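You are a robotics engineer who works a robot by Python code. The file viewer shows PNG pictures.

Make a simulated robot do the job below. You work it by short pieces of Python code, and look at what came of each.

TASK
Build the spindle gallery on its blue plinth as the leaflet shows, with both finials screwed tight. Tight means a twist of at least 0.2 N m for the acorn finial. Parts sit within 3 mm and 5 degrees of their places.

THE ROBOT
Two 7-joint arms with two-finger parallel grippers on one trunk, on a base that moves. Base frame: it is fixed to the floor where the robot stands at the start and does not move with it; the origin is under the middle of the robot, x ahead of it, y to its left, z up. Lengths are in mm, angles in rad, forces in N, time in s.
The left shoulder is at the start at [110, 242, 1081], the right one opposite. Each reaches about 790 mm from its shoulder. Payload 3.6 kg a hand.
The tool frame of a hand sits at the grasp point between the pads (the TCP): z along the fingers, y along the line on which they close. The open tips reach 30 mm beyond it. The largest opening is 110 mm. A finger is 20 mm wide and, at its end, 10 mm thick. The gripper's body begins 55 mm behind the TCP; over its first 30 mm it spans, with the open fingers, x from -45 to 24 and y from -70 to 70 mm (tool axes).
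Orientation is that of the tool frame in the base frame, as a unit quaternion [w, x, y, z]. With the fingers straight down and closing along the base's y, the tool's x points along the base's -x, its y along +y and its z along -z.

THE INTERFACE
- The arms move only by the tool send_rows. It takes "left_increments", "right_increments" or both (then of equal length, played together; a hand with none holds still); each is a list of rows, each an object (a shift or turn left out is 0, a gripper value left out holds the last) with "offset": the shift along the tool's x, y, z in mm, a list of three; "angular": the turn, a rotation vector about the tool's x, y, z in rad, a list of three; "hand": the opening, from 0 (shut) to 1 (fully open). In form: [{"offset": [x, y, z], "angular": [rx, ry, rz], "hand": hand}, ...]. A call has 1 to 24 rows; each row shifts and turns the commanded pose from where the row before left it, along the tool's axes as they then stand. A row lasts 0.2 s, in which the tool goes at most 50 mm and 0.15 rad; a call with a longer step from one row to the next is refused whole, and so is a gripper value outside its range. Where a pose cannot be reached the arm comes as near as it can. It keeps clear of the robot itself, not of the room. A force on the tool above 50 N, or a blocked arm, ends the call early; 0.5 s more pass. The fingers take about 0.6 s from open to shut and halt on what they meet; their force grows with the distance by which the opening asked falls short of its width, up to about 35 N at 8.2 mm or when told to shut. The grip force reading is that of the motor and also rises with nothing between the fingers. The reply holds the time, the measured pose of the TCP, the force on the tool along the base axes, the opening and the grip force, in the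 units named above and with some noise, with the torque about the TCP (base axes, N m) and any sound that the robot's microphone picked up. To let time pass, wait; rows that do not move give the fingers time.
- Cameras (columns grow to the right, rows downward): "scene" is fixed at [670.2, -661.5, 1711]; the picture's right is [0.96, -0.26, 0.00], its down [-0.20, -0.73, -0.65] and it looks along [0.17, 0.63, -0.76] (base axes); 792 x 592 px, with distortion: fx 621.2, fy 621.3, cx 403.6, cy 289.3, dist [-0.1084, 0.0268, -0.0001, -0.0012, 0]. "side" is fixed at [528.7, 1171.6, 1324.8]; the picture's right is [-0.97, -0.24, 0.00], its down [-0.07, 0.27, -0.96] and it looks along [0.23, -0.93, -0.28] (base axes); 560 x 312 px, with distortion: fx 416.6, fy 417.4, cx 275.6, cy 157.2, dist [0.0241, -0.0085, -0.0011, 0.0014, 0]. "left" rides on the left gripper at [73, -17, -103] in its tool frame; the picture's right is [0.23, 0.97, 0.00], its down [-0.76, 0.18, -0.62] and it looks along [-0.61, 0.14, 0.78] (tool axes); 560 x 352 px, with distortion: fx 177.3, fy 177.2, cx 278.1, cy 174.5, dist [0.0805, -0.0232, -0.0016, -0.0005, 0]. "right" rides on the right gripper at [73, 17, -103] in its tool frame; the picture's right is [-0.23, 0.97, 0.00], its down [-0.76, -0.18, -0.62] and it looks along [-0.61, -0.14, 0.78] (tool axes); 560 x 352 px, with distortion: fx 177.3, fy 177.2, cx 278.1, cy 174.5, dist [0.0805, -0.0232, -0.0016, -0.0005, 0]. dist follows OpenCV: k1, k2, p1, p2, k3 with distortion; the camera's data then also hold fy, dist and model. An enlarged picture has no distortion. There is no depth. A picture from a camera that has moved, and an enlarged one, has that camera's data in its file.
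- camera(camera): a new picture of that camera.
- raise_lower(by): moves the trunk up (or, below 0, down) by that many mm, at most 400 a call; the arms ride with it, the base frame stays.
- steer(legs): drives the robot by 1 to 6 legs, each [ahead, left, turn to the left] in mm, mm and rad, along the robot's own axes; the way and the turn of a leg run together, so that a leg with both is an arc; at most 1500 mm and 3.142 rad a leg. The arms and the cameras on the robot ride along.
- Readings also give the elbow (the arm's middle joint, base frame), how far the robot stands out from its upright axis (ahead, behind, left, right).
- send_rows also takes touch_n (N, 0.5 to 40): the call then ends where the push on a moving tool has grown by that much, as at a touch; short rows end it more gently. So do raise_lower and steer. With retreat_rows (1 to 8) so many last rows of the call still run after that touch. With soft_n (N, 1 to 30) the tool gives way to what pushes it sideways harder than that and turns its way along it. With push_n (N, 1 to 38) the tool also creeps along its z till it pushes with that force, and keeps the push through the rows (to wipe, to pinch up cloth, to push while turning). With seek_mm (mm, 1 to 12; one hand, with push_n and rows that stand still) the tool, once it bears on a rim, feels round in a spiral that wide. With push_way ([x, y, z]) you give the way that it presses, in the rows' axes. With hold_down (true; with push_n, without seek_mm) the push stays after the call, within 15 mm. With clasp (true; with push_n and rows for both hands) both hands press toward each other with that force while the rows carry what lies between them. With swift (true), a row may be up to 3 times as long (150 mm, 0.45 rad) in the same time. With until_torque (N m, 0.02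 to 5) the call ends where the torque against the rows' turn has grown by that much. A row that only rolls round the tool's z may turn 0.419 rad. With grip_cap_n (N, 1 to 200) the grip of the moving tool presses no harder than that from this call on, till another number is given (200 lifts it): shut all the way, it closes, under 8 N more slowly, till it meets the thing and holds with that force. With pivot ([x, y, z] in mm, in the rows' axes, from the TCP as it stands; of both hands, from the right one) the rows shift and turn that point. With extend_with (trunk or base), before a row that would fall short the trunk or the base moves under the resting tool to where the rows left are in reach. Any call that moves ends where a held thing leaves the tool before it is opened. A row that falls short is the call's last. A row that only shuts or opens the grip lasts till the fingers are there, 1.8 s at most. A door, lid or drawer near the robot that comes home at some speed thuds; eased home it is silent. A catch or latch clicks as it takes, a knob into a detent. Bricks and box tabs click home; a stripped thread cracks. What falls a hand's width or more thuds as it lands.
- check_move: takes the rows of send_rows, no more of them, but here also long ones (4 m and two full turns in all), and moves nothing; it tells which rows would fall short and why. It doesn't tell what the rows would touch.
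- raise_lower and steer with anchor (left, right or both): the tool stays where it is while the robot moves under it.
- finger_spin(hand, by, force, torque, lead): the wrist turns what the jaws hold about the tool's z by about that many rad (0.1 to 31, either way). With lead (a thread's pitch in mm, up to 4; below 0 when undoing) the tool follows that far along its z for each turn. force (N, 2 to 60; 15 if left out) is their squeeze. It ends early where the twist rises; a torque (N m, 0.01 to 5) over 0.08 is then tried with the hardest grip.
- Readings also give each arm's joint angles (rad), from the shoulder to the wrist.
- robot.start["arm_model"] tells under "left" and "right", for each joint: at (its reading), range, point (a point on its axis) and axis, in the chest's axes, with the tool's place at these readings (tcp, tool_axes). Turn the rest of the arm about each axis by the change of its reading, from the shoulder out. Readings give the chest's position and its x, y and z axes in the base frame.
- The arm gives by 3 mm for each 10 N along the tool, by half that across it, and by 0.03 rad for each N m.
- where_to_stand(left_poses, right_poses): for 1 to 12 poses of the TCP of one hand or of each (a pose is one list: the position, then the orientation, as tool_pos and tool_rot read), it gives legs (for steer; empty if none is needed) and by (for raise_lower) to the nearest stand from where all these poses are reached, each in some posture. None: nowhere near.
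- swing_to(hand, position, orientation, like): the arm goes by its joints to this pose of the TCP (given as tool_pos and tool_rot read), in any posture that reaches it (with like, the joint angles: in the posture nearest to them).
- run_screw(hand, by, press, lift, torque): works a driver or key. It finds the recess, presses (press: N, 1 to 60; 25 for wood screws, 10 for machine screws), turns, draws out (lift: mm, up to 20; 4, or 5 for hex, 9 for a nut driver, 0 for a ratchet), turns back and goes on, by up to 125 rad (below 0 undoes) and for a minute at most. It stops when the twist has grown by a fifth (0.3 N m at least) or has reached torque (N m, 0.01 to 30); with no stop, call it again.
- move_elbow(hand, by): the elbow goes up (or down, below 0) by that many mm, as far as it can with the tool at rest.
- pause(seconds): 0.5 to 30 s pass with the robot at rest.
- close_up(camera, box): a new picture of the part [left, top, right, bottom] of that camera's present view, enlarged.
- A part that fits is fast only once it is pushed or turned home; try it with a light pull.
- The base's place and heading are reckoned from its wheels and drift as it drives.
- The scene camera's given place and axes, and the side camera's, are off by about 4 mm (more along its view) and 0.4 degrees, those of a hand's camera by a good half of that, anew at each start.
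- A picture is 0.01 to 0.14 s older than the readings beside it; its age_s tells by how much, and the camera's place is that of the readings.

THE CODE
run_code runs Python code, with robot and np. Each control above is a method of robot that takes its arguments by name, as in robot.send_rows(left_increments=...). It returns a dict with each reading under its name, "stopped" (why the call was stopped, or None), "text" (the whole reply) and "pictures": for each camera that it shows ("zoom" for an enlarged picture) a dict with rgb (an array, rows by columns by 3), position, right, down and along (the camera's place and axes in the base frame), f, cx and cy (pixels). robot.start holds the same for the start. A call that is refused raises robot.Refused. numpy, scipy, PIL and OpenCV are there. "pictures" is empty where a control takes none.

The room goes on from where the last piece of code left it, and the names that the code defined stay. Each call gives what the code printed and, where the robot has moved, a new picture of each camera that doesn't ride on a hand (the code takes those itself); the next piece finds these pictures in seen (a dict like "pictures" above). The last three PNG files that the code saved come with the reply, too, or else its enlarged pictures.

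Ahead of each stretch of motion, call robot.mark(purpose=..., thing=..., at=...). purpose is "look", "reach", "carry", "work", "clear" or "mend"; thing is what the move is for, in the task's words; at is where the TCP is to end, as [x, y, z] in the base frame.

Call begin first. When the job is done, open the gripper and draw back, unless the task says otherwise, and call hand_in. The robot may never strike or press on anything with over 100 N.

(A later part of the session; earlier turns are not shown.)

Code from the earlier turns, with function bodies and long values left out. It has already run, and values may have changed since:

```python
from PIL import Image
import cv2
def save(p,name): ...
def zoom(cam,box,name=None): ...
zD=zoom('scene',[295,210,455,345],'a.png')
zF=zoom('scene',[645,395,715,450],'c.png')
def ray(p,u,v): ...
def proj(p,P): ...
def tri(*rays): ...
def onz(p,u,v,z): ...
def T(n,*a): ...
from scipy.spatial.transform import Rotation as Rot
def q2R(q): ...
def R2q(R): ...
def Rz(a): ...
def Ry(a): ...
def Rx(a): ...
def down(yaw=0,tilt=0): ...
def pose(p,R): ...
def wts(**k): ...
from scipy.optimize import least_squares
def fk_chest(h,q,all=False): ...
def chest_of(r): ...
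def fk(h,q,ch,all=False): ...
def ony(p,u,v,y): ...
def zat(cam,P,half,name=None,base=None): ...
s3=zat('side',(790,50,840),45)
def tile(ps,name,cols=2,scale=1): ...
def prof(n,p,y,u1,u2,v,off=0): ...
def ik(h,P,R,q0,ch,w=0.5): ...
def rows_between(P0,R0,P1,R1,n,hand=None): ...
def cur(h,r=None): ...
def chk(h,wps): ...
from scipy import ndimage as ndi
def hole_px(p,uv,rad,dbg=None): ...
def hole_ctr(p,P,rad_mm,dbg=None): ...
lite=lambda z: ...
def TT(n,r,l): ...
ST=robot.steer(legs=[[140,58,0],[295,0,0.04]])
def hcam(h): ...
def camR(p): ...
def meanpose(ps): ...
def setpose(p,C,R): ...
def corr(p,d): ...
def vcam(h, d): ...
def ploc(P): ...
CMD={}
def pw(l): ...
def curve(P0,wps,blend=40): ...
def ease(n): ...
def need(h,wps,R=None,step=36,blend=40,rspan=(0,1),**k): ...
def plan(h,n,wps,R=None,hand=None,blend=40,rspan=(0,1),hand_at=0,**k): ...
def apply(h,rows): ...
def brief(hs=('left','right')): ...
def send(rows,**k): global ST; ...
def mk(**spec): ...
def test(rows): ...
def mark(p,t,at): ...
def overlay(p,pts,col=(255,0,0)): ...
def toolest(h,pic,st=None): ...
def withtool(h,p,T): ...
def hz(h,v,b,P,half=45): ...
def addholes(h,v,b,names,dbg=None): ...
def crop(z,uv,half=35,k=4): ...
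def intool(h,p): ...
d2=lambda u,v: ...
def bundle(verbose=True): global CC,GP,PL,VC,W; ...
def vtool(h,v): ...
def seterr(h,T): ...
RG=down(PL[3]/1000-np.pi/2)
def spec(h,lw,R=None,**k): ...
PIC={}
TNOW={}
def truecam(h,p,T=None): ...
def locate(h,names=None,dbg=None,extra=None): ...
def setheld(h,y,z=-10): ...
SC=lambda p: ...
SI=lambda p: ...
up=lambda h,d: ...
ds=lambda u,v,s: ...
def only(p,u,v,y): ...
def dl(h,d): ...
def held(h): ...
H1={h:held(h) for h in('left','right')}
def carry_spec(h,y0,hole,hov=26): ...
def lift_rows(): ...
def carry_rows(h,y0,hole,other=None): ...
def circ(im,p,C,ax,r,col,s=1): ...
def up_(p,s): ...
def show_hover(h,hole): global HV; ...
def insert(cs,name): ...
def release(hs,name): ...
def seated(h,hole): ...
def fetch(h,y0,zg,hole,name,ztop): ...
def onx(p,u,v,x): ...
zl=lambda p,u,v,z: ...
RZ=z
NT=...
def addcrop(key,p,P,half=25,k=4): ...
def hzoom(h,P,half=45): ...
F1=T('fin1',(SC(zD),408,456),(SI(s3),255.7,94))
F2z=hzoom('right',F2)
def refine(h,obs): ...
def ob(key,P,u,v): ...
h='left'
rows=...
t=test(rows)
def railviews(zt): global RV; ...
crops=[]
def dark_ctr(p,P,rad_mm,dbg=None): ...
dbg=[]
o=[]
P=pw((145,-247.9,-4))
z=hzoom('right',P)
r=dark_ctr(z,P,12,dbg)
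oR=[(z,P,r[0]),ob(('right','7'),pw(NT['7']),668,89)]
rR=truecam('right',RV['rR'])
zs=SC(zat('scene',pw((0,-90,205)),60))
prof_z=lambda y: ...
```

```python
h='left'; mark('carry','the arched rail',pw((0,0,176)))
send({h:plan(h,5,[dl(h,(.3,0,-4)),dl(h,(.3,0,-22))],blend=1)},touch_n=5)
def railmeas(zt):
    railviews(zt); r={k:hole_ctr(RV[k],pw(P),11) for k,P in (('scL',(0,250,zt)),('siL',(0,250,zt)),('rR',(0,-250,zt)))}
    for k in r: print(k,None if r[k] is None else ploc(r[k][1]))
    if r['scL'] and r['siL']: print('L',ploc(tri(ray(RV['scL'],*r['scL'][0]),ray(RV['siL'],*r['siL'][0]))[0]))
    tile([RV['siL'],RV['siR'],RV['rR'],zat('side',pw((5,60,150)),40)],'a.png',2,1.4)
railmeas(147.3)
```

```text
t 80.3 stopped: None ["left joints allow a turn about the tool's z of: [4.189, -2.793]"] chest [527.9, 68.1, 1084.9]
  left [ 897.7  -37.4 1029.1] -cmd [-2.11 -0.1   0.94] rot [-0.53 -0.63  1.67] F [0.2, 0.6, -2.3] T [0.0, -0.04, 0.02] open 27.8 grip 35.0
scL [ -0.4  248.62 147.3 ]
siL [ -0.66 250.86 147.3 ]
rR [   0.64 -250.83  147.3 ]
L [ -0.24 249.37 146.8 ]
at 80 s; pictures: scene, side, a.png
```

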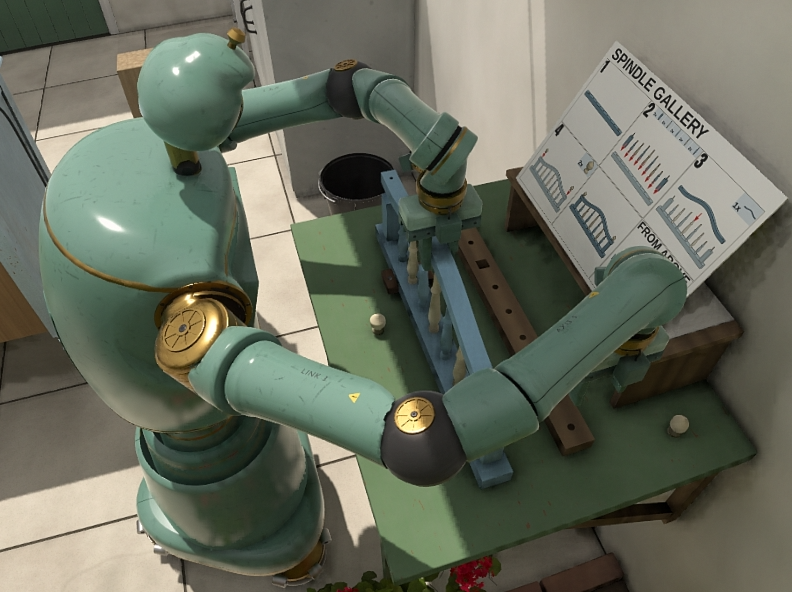

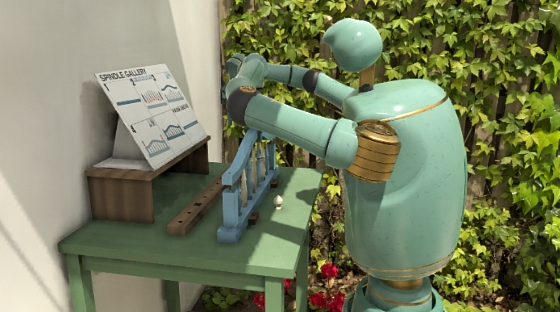

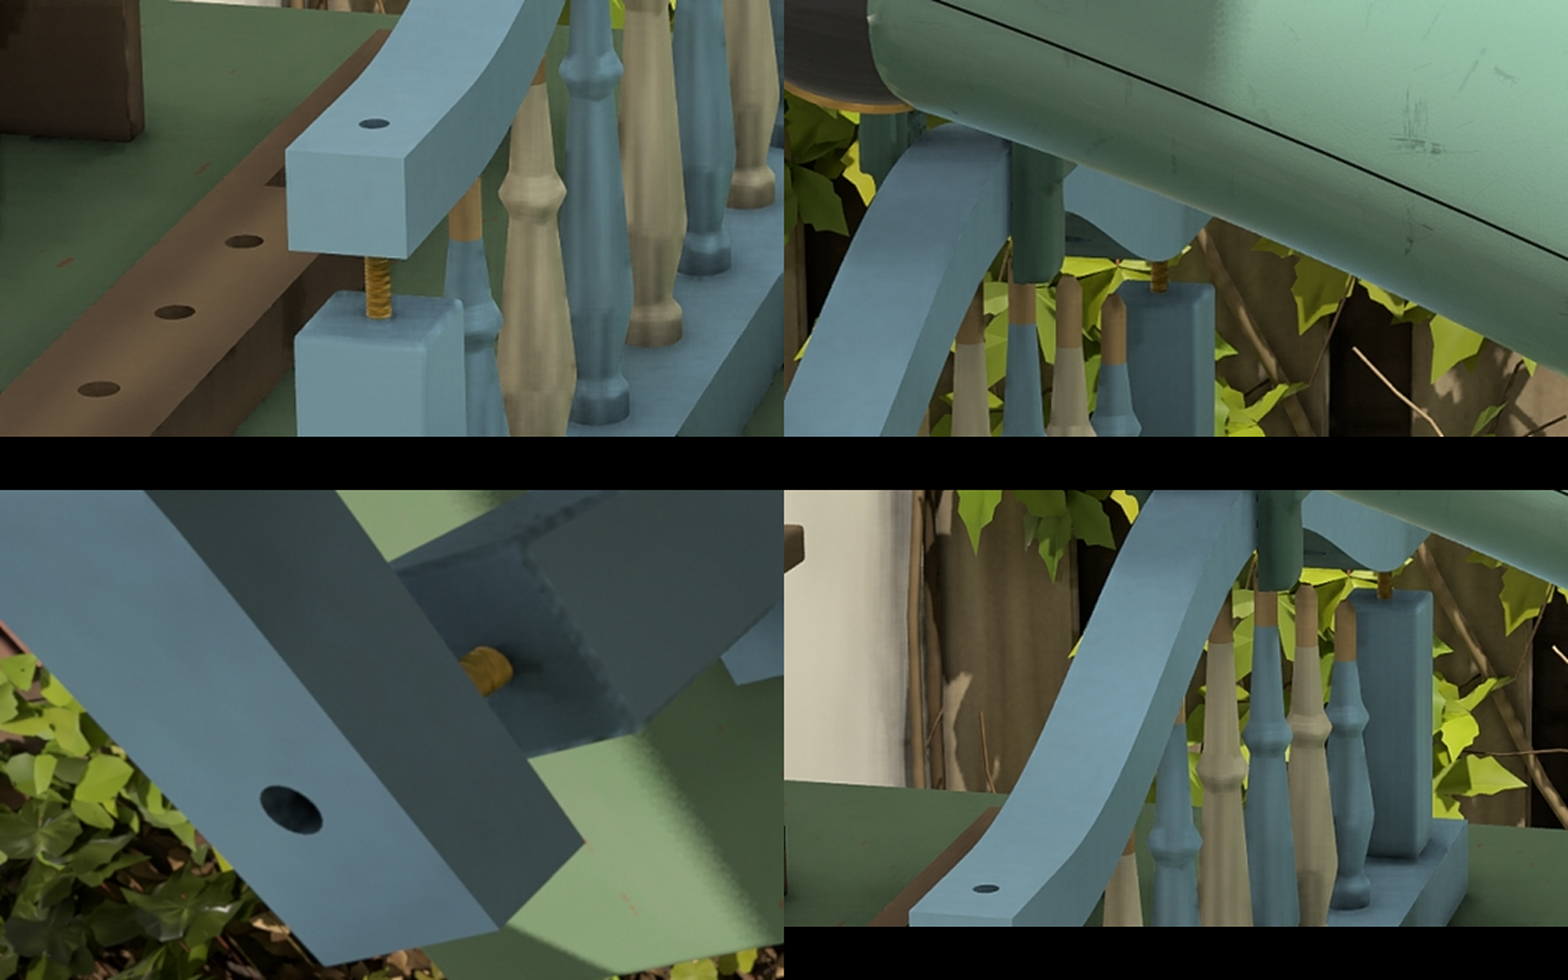

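```python
send({h:plan(h,6,[dl(h,(.1,.7,-5)),dl(h,(.1,.9,-24.6))],blend=1)},touch_n=9); railmeas(124)
```

```text
t 81.8 stopped: None ["left joints allow a turn about the tool's z of: [4.189, -2.793]"] chest [527.9, 67.7, 1085.0]
  left [ 899.6  -36.9 1005.7] -cmd [-0.27 -0.5   2.14] rot [-1.92 -2.07  1.66] F [0.7, -0.2, 1.4] T [0.05, 0.04, 0.04] open 27.8 grip 35.0
scL [  1.35 255.79 124.  ]
siL None
rR [  -4.6  -251.63  124.  ]
at 82 s; pictures: scene, side, a.png
```

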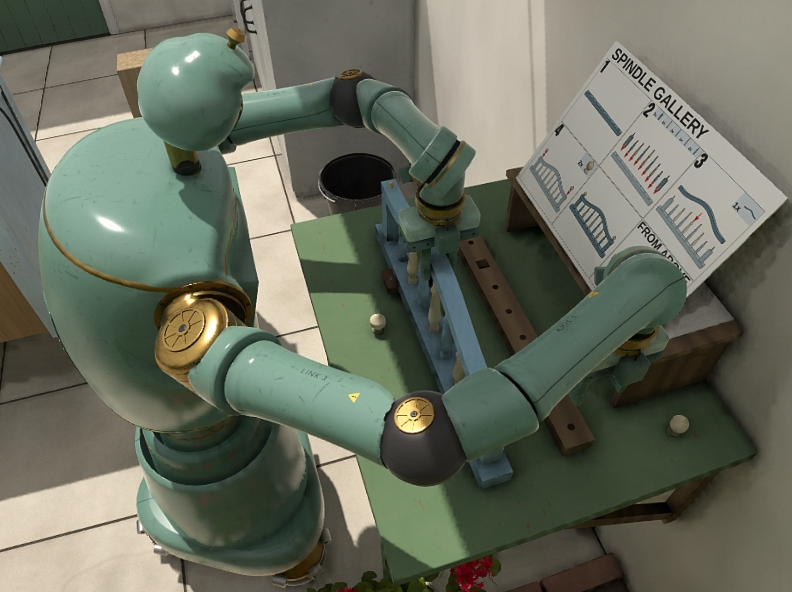

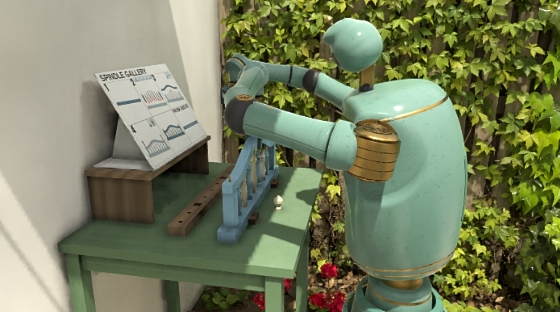

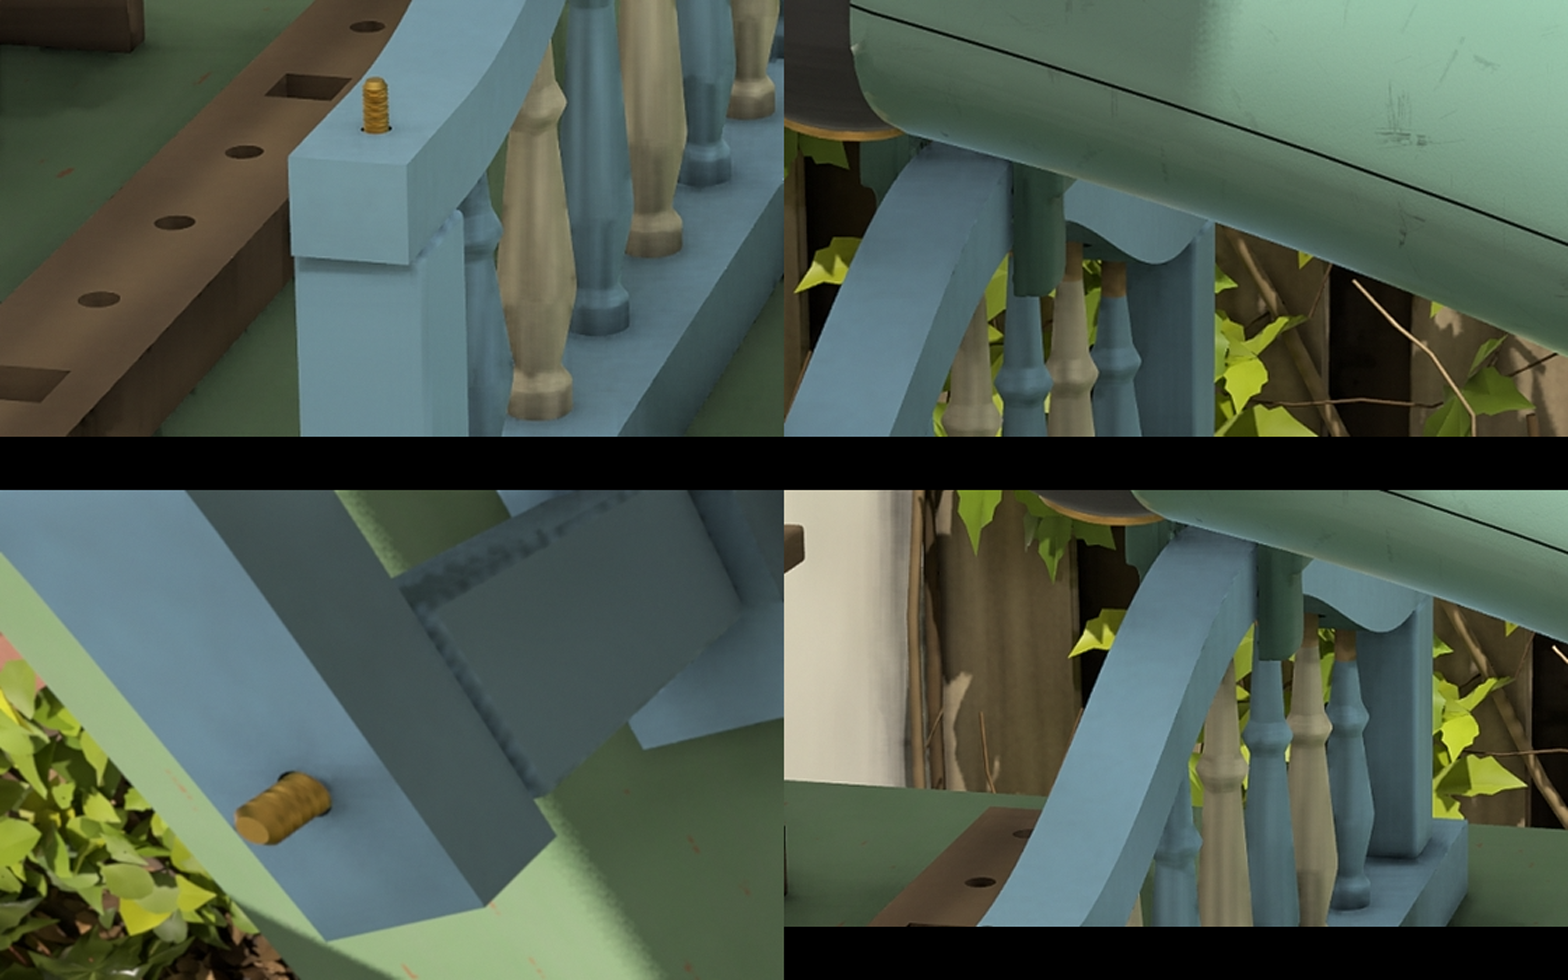

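```python
mark('clear','the arched rail',pw((0,0,176))); send({'left':[{'hand':50/110}]})
YW=PL[3]/1000; RF=down(YW-0.3); f1=ploc(F1)
rows=mk(left=spec('left',[(0,0,232),(f1[0]-4,f1[1],226),(f1[0],f1[1],55)],RF,blend=[18,40],rspan=(.15,.8),step=40)); t=test(rows); print(len(rows['left']),t)
if t.startswith('every'):
    mark('reach','near acorn finial',pw((f1[0],f1[1],10))); send(rows); print(ploc(ST['left_elbow']),ST['left_joint angles']); locate('left')
    FPROF=[(0,11),(4,11),(8,7.5),(14,7.5),(21.7,14),(29.2,14),(46,.3)]
    def showfin(p,B,ax=(0,0,1),s=2):
        im=up_(p,s)
        for z_,r_ in FPROF: circ(im,p,B+np.array(ax)*z_,ax,r_,(255,0,0),s)
        return im
    FB1=pw((f1[0],f1[1],-30)); zf=hzoom('left',F1-[0,0,20],55); tile([showfin(zf,FB1),up_(PIC['left'],2)],'a.png',1)
```

```text
t 82.3 stopped: None ["left joints allow a turn about the tool's z of: [4.189, -2.793]"] chest [528.1, 67.7, 1084.9]
  left [ 897.7  -35.7 1005. ] -cmd [-2.17  0.7   1.44] rot [-1.97  0.76  1.67] F [0.1, -0.6, 0.1] T [-0.01, 0.01, 0.01] open 50.0 grip 0.1
16 every row is in reach
t 85.8 stopped: None ["left joints allow a turn about the tool's z of: [5.76, -1.745]"] chest [526.8, 67.5, 1086.8]
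  left [807.1   9.2 884.8] -cmd [-2.72  1.   -0.36] rot [ 4.2   4.78 -1.91] F [0.4, -0.4, 0.0] T [-0.01, 0.02, 0.01] open 50.0 grip 0.0
[-47.99 320.29 327.64] [2.098, -0.033, -1.817, 1.857, 2.208, -1.499, 1.955]
left view 39 [] res max 0.0 corr [0. 0. 0. 0. 0. 0.] 
   local [-88.23  49.98  54.76] -cmd [-2.1   0.74  0.26] rot [   6.78   -3.09 1266.46]
at 86 s; pictures: scene, side, a.png
```

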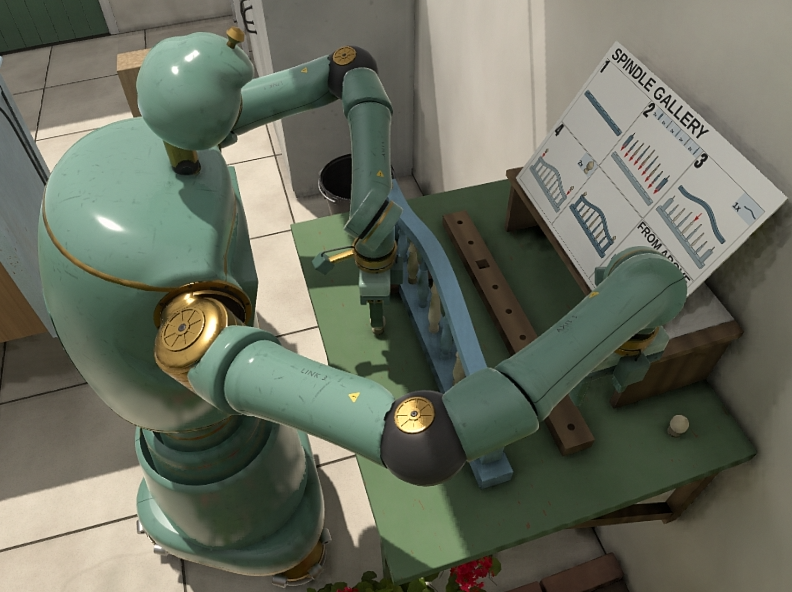

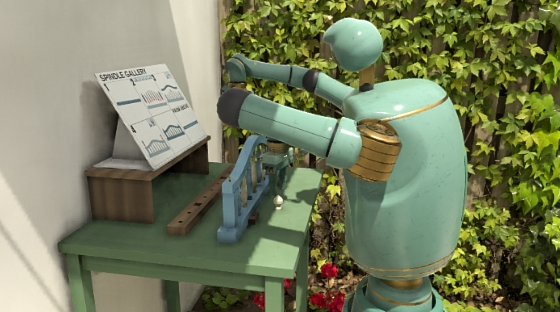

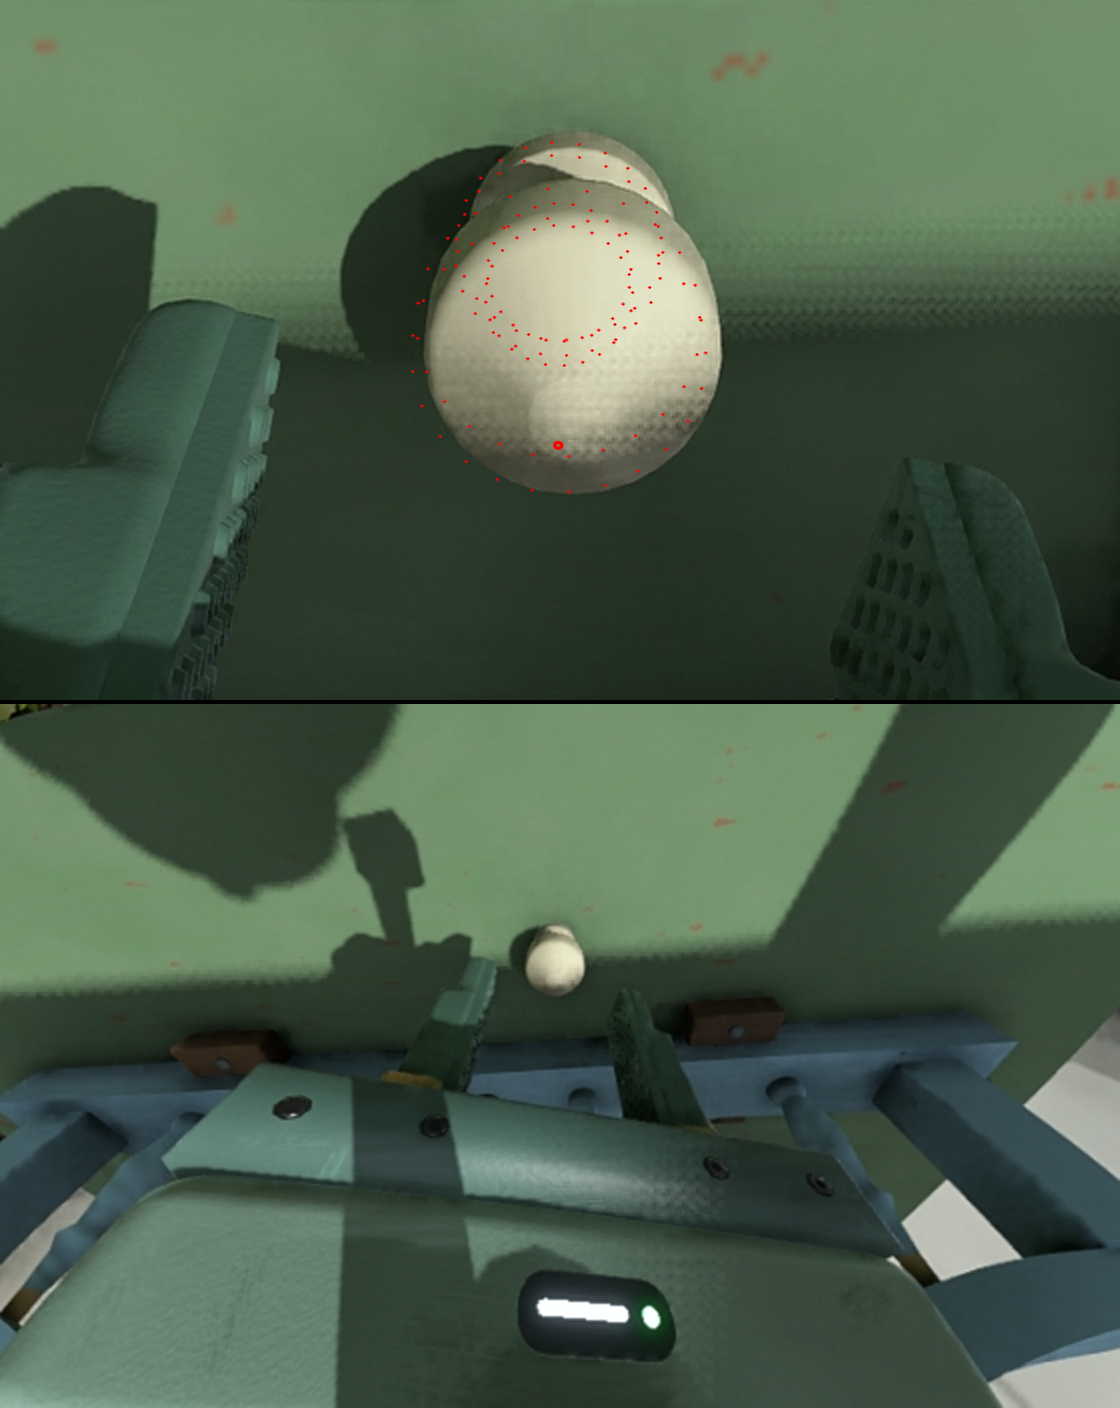

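```python
def fin_contour(p,B,thr=0.93,mode='green',step=6):
    im=cv2.GaussianBlur(np.asarray(p['rgb']).astype(np.float32),(0,0),.6); k=2; c=cv2.resize(im,None,fx=k,fy=k,interpolation=cv2.INTER_CUBIC)
    m=(c[...,0]>thr*c[...,1]) if mode=='green' else (c[...,0]>thr*c[...,1])&(c[...,0]>c[...,2])
    m=ndi.binary_opening(m,iterations=3); lab,n=ndi.label(m); u,v=(proj(p,B+[0,0,25])*k).astype(int); mm=ndi.binary_fill_holes(lab==lab[v,u])
    cs=cv2.findContours(mm.astype(np.uint8),cv2.RETR_EXTERNAL,cv2.CHAIN_APPROX_NONE)[0][0][:,0,:].astype(float)
    # move each point to the strongest colour edge along the normal
    sm=ndi.gaussian_filter1d(cs,6,axis=0,mode='wrap'); t=np.roll(sm,-3,0)-np.roll(sm,3,0); nn=np.stack([t[:,1],-t[:,0]],1); nn/=np.linalg.norm(nn,axis=1)[:,None]+1e-9
    out=[]; ss=np.arange(-6,6.1,.5)
    for q,n_ in zip(cs[::step],nn[::step]):
        X=q+ss[:,None]*n_; val=np.stack([ndi.map_coordinates(c[...,j],[X[:,1],X[:,0]],order=1,mode='nearest') for j in range(3)],1)
        g=np.linalg.norm(np.gradient(val,axis=0),axis=1); w=np.clip(g-.5*g.max(),0,None); out.append(q+n_*(w@ss)/(w.sum()+1e-9))
    return (np.array(out)+.5)/k-.5
TH=np.linspace(0,2*np.pi,72,endpoint=False)[:,None]
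def fin_res(p,pts,B,prof,ax=np.array([0,0,1.])):
    e1=np.cross(ax,[1,.3,0]);e1/=np.linalg.norm(e1);e2=np.cross(ax,e1)
    rings=[proj(p,B+ax*z_+r_*(np.cos(TH)*e1+np.sin(TH)*e2)) for z_,r_ in prof]; best=np.full(len(pts),-1e9)
    for a,b in zip(rings,rings[1:]):
        X=np.r_[a,b]; Hh=X[cv2.convexHull(X.astype(np.float32),returnPoints=False)[:,0]]; E=np.roll(Hh,-1,0)-Hh; N=np.stack([-E[:,1],E[:,0]],1); N/=np.linalg.norm(N,axis=1)[:,None]+1e-12
        if ((Hh.mean(0)-Hh)*N).sum(1).mean()<0: N=-N
        best=np.maximum(best,(pts@N.T-(Hh*N).sum(1)).min(1))
    return best
mkprof=lambda g:[(0,g[0]),(g[1],g[0]),(g[2],g[3]),(g[4],g[3]),(g[5],g[7]),(g[6],g[7]),(g[8],g[9]),(g[10],.3)]
vs=[SI(s3),SC(zD),RZ]; cs=[fin_contour(p,FB1,step=3) for p in vs]; cf=fin_contour(zf,FB1)
FB2=np.array([1226,-325,FB1[2]]); v2=[SC(zF),F2z]; c2=[fin_contour(p,FB2) for p in v2]
g0=np.array([11,4,8,7.5,14,21.7,29.2,14,40,7,46])
def f(x):
    pr=mkprof(x[3:14]); return np.concatenate([fin_res(p,c,x[:3],pr) for p,c in zip(vs,cs)]+[fin_res(zf,cf,x[14:17],pr),(x[3:14]-g0)/3,[x[16]-x[2]]]+[.4*fin_res(v2[0],c2[0],np.r_[x[17:19],x[2]],pr),.5*fin_res(v2[1],c2[1],np.r_[x[19:21],x[2]],pr)])
s=least_squares(f,np.r_[FB1,g0,FB1,FB2[:2],FB2[:2]],loss='cauchy',f_scale=.6,diff_step=1e-5); print(np.median(np.abs(s.fun)),s.x)
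FPROF=mkprof(s.x[3:14]); FB1=s.x[:3]; FB2=np.r_[s.x[17:19],s.x[2]]; P,R=TNOW['left']; print(ploc(FB1),'in tool',R.T@(s.x[14:17]+[0,0,25]-P),'world',s.x[14:17]-P,FB1-P)
zs=SI(zat('side',FB1+[5,0,55],40)); im=showfin(zs,FB1)
for sx in(-1,1):
    for sy in(-1,1):
        for zz in (29.6,0): circ(im,zs,P+R@np.array([sx*9.9,sy*26.3,zz]),[0,0,1],.1,(255,255,0),2)
tile([showfin(zf,s.x[14:17]),im],'a.png',1); FH=s.x[14:17]
```

```text
0.27063431396928195 [ 807.37    8.46  800.73   10.96    4.64    8.69    7.39   15.03   21.43
   31.73   13.8    40.37    6.65   45.99  806.63    9.41  800.55 1225.32
 -325.69 1225.97 -325.75]
[-88.6   49.51 -29.93] in tool [ 0.99 -0.21 59.88] world [ -1.09   0.47 -84.88] [ -0.35  -0.48 -84.7 ]
at 86 s; pictures: a.png
```

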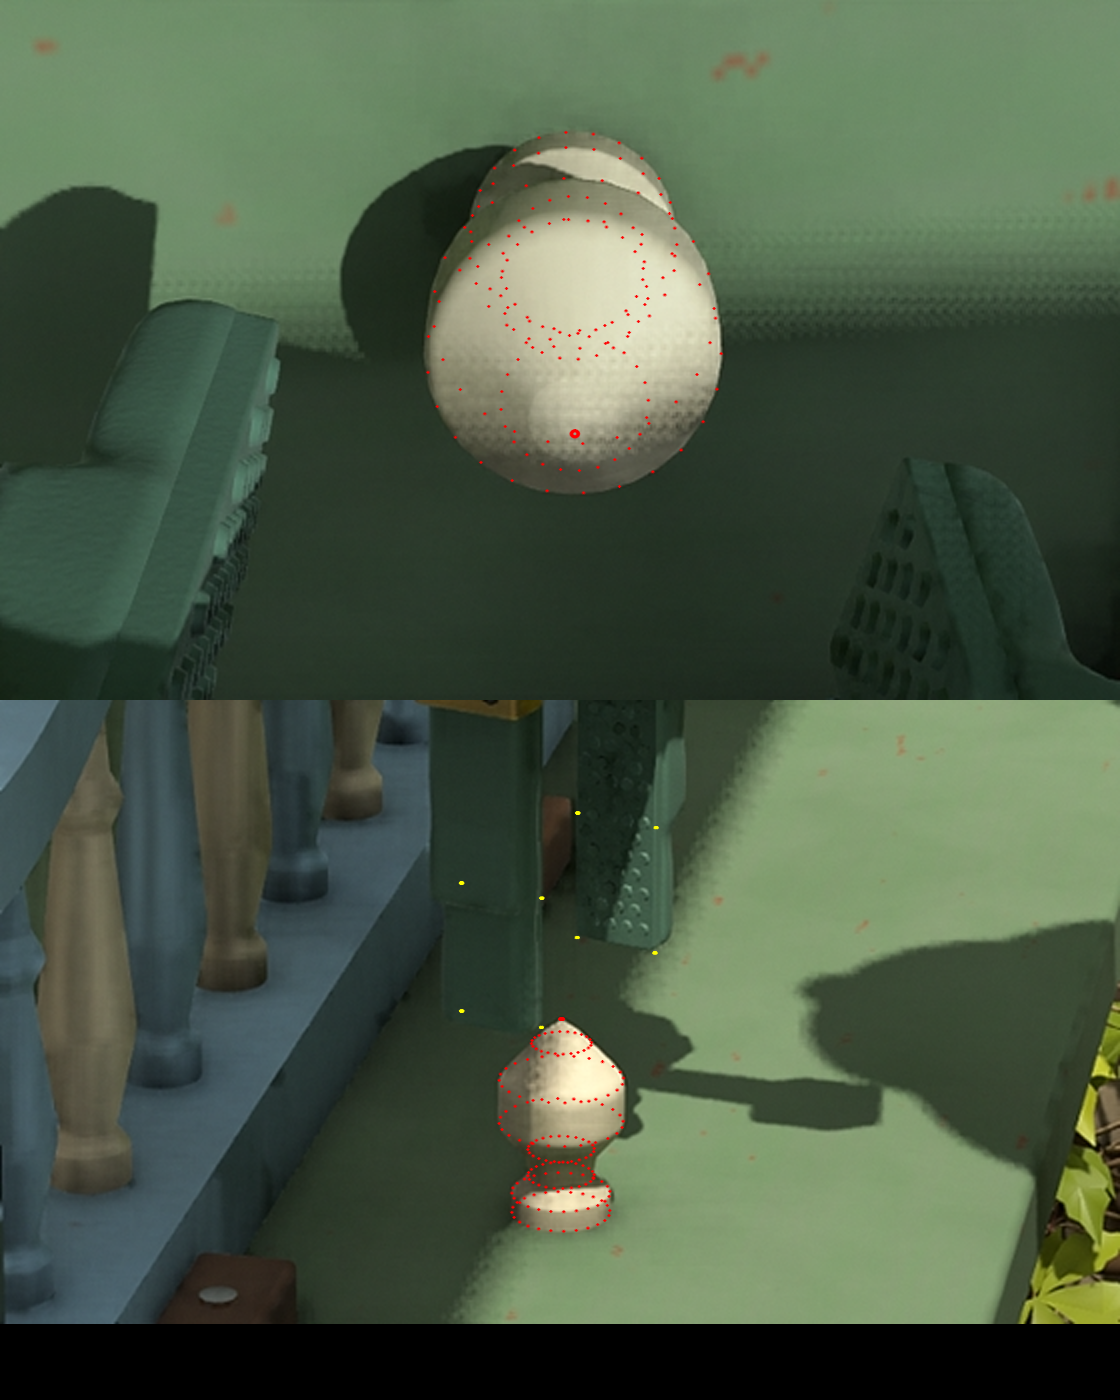

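```python
h='left'; mark('reach','near acorn finial',FB1+[0,0,40])
send({h:plan(h,4,[CMD[h][0]+[-.6,.2,-45.5]],R=Rx(-.003)@CMD[h][1])})
def fitfin(h,B,free_z=False,**k):
    z=hzoom(h,B+[0,0,25],65); c=fin_contour(z,B,**k)
    s=least_squares(lambda x:np.r_[fin_res(z,c,x,FPROF),(x[2]-B[2])/(3 if free_z else 1)],B,loss='cauchy',f_scale=.6,diff_step=1e-5)
    P,R=TNOW[h]; print('fit',np.median(np.abs(s.fun)),'band in tool',R.T@(s.x+[0,0,26]-P),'base in tool',R.T@(s.x-P)); return z,s.x
locate(h); zf,FH=fitfin(h,FB1); P,R=TNOW[h]; e=R.T@(FH+[0,0,26]-P)
zs=SI(zat('side',FB1+[5,0,45],40)); im=showfin(zs,FB1)
for sx in(-1,1):
    for sy in(-1,1):
        for zz in (29.6,0): circ(im,zs,P+R@np.array([sx*9.9,sy*26.3,zz]),[0,0,1],.1,(255,255,0),2)
tile([showfin(zf,FH),im],'a.png',1); print(FB1-P,ploc(ST['left_elbow']))
```

```text
t 87.0 stopped: None ["left joints allow a turn about the tool's z of: [5.585, -1.745]"] chest [526.6, 67.5, 1086.9]
  left [805.8   9.1 839.4] -cmd [-3.42  0.7  -0.26] rot [-3.5   0.15 -3.92] F [0.4, -0.3, -0.2] T [0.02, 0.0, -0.02] open 50.0 grip 0.2
left view 40 [] res max 0.0 corr [0. 0. 0. 0. 0. 0.] 
   local [-90.03  50.22   9.17] -cmd [-3.31  0.71  0.17] rot [  -5.72    0.52 1264.12]
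fit 1.5364613257120823 band in tool [-0.76  0.25 13.26] base in tool [-0.66  0.34 39.26]
[  1.46  -0.66 -39.1 ] [-44.29 317.74 300.64]
at 87 s; pictures: scene, side, a.png
```

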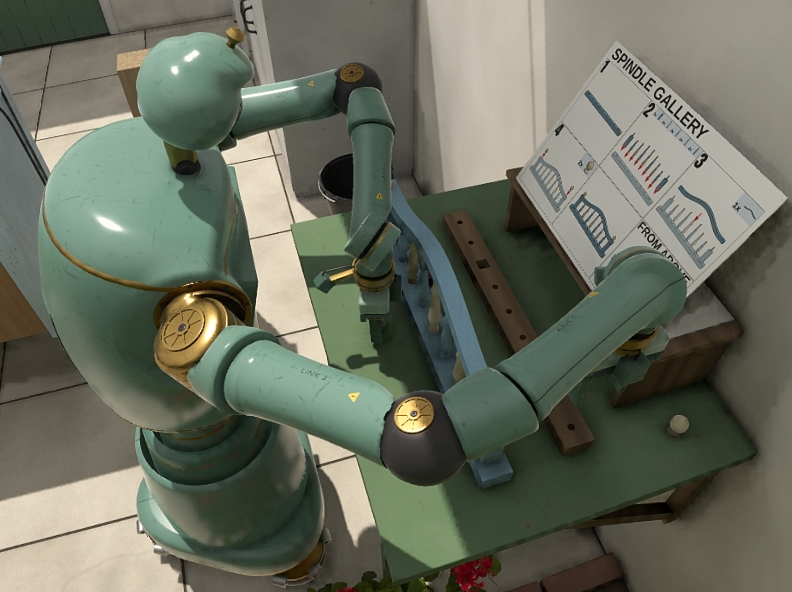

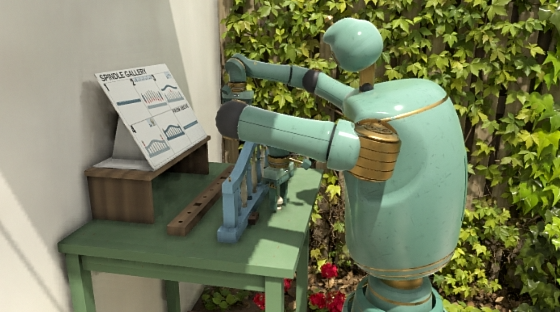

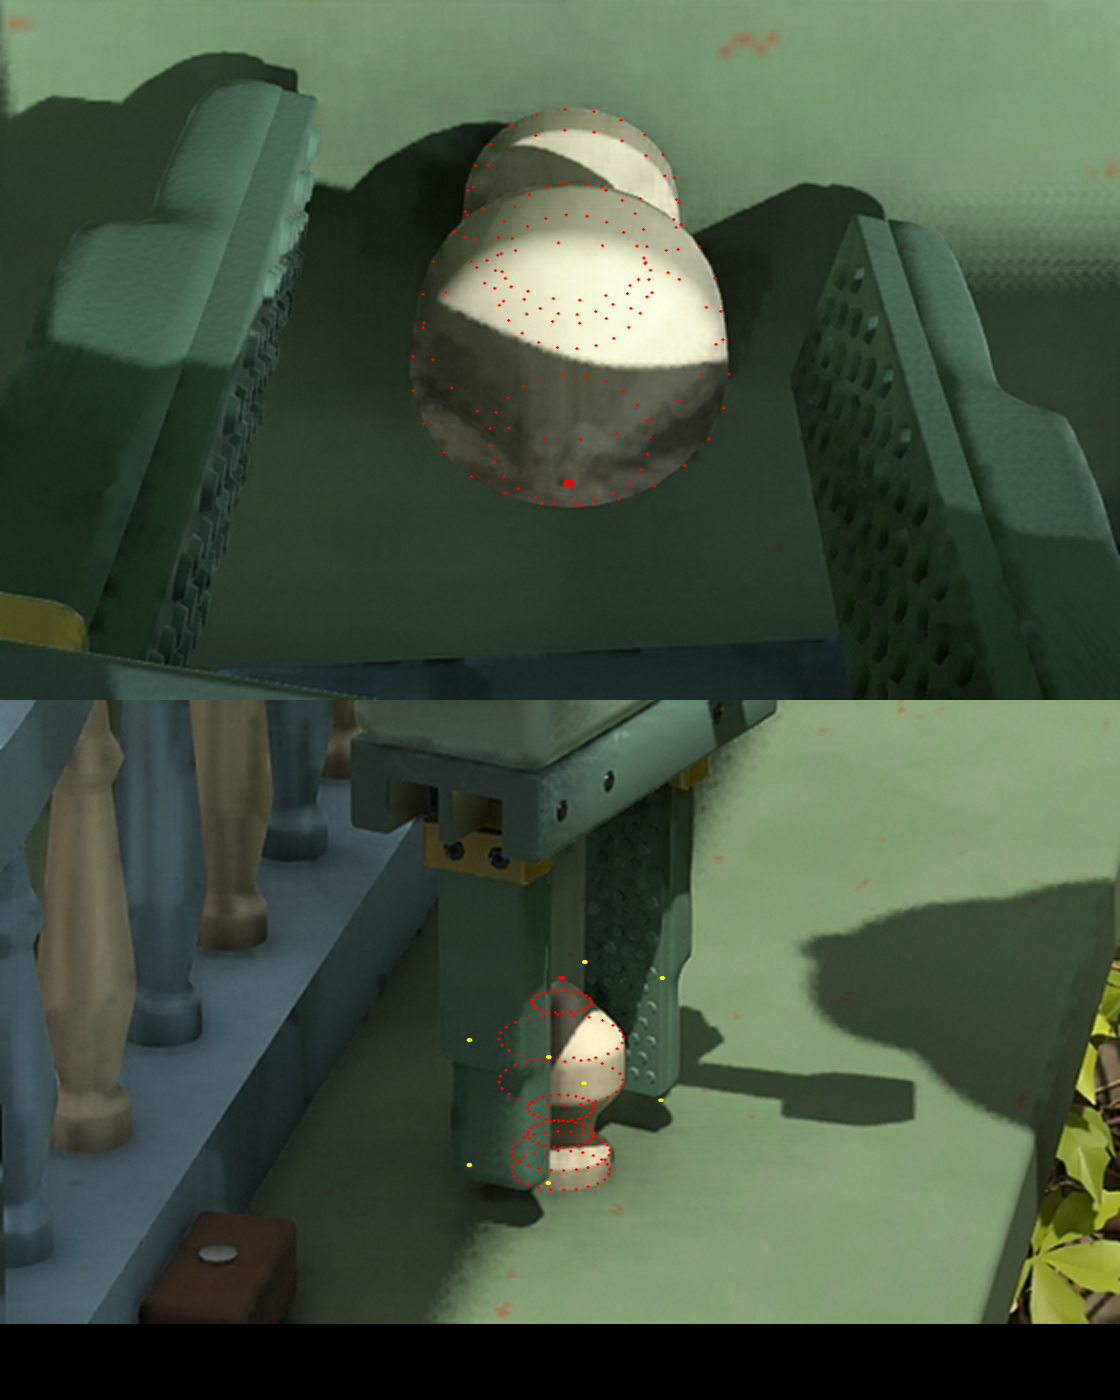

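```python
send({h:[{'offset':[-1.1,.2,0],'hand':36/110},{'hand':0.0},{}]})
RS=down(YW+1.0)
rows=mk(left=spec('left',[(-89,55,75),(-88,125,155),(-25,240,200),(0,250,200),(0,250,183)],RS,blend=[40,50,20,14],rspan=(.36,.97),step=40)); t=test(rows); print(len(rows['left']),t)
if t.startswith('every') and 24<ST['left_opening']<29 and ST['left_grasp_force']>30:
    mark('carry','near acorn finial',pw((0,250,176))); send(rows); print(ploc(ST['left_elbow']),ST['left_joint angles']); locate('left')
    P,R=TNOW[h]; FH=P+R@np.array([0,0,39.5]); zf=hzoom(h,FH+[0,0,10],65); zs=SI(zat('side',pw((5,250,150)),35)); zc=SC(zat('scene',pw((-5,250,150)),45))
    ims=[]
    for p,s_ in((zf,2),(zs,2),(zc,1)):
        im=showfin(p,FH,s=s_); circ(im,p,pw((0,250,136)),[0,0,1],2,(0,255,0),s_); circ(im,p,pw((0,250,124)),[0,0,1],3.5,(0,255,0),s_); ims.append(im)
    tile(ims[:2],'a.png',1); tile(ims[2:],'b.png',1)
```

```text
t 87.9 stopped: None ["left joints allow a turn about the tool's z of: [5.585, -1.745]"] chest [526.6, 67.5, 1086.9]
  left [808.1   8.3 839.7] -cmd [-2.23 -0.01  0.03] rot [-3.5   0.15 -3.92] F [1.1, -0.3, -0.1] T [-0.01, -0.01, 0.0] open 25.7 grip 34.8
17 every row is in reach
t 91.7 stopped: None ["left joints allow a turn about the tool's z of: [6.283, -0.698]"] chest [527.0, 67.1, 1085.7]
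  left [ 887.8  213.8 1013.7] -cmd [-2.57  1.28  0.54] rot [ 0.95 -1.63  0.46] F [0.6, 0.7, 0.5] T [0.0, -0.02, 0.01] open 25.7 grip 34.6
[-132.85  499.29  434.74] [2.595, 0.545, -2.087, 1.962, 2.606, -1.548, 2.62]
left view 41 [] res max 0.0 corr [0. 0. 0. 0. 0. 0.] 
   local [ -0.12 251.57 182.87] -cmd [-2.38  1.26  0.37] rot [  -7.42   -5.09 2569.34]
at 92 s; pictures: scene, side, a.png, b.png
```

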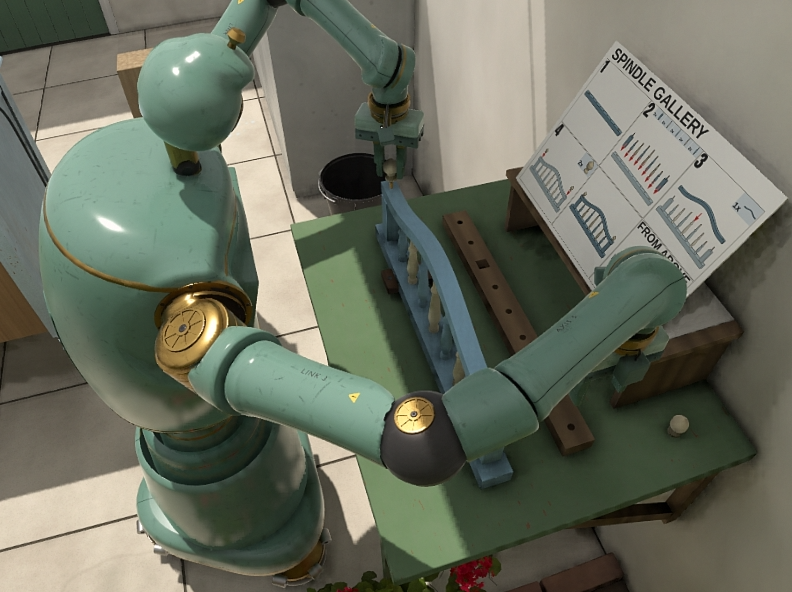

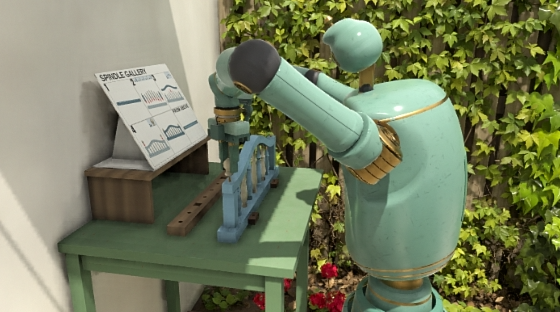

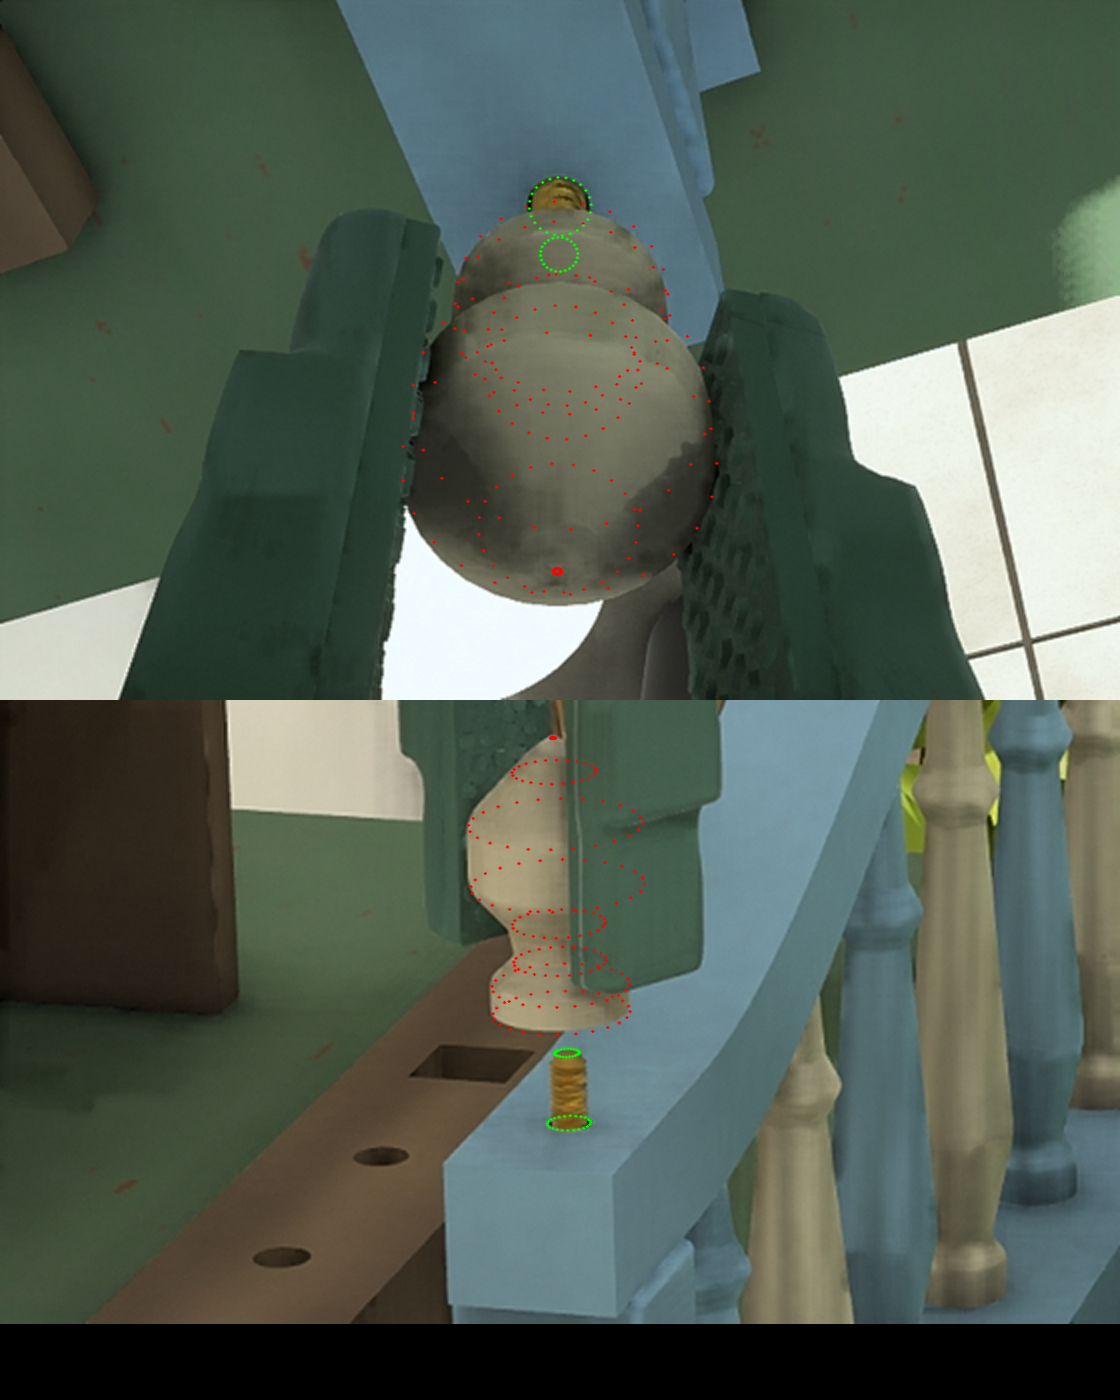

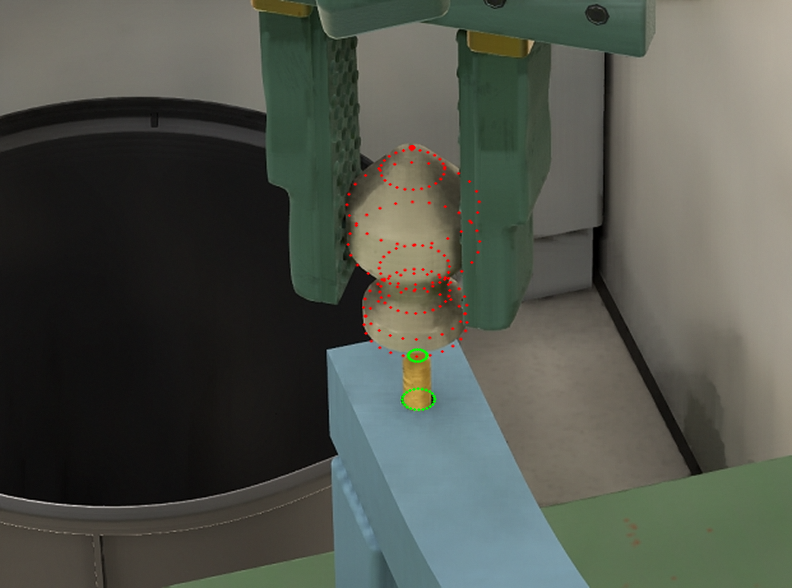

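```python
print(ploc(FH))
send({h:plan(h,7,[dl(h,(-.4,-1.7,-4)),dl(h,(-.4,-1.7,-12))],blend=1)},touch_n=3)
def finview(h,y):
    global zs,zc,zf,FH
    locate(h); P,R=TNOW[h]; FH=P+R@np.array([0,0,39.5]); print('base',ploc(FH))
    zs=SI(zat('side',pw((5,y,145)),30)); zc=SC(zat('scene',pw((-5,y,145)),40)); zf=hzoom(h,FH+[0,0,10],65)
    tile([showfin(zs,FH),zc,zf],'a.png',2,.75)
finview('left',250)
```

```text
[  0.13 251.64 143.37]
t 93.3 stopped: None ["left joints allow a turn about the tool's z of: [6.283, -0.873]"] chest [527.1, 67.1, 1085.6]
  left [ 887.3  211.1 1000.5] -cmd [-2.73  0.3  -0.66] rot [-1.77 -0.88  0.46] F [-0.3, 0.1, -0.2] T [-0.01, 0.01, 0.01] open 25.7 grip 35.4
left view 42 [] res max 0.0 corr [0. 0. 0. 0. 0. 0.] 
   local [ -0.86 248.92 170.31] -cmd [-2.69  0.3  -0.19] rot [  -7.16   -3.13 2568.18]
base [ -0.63 248.94 130.81]
at 93 s; pictures: scene, side, a.png
```

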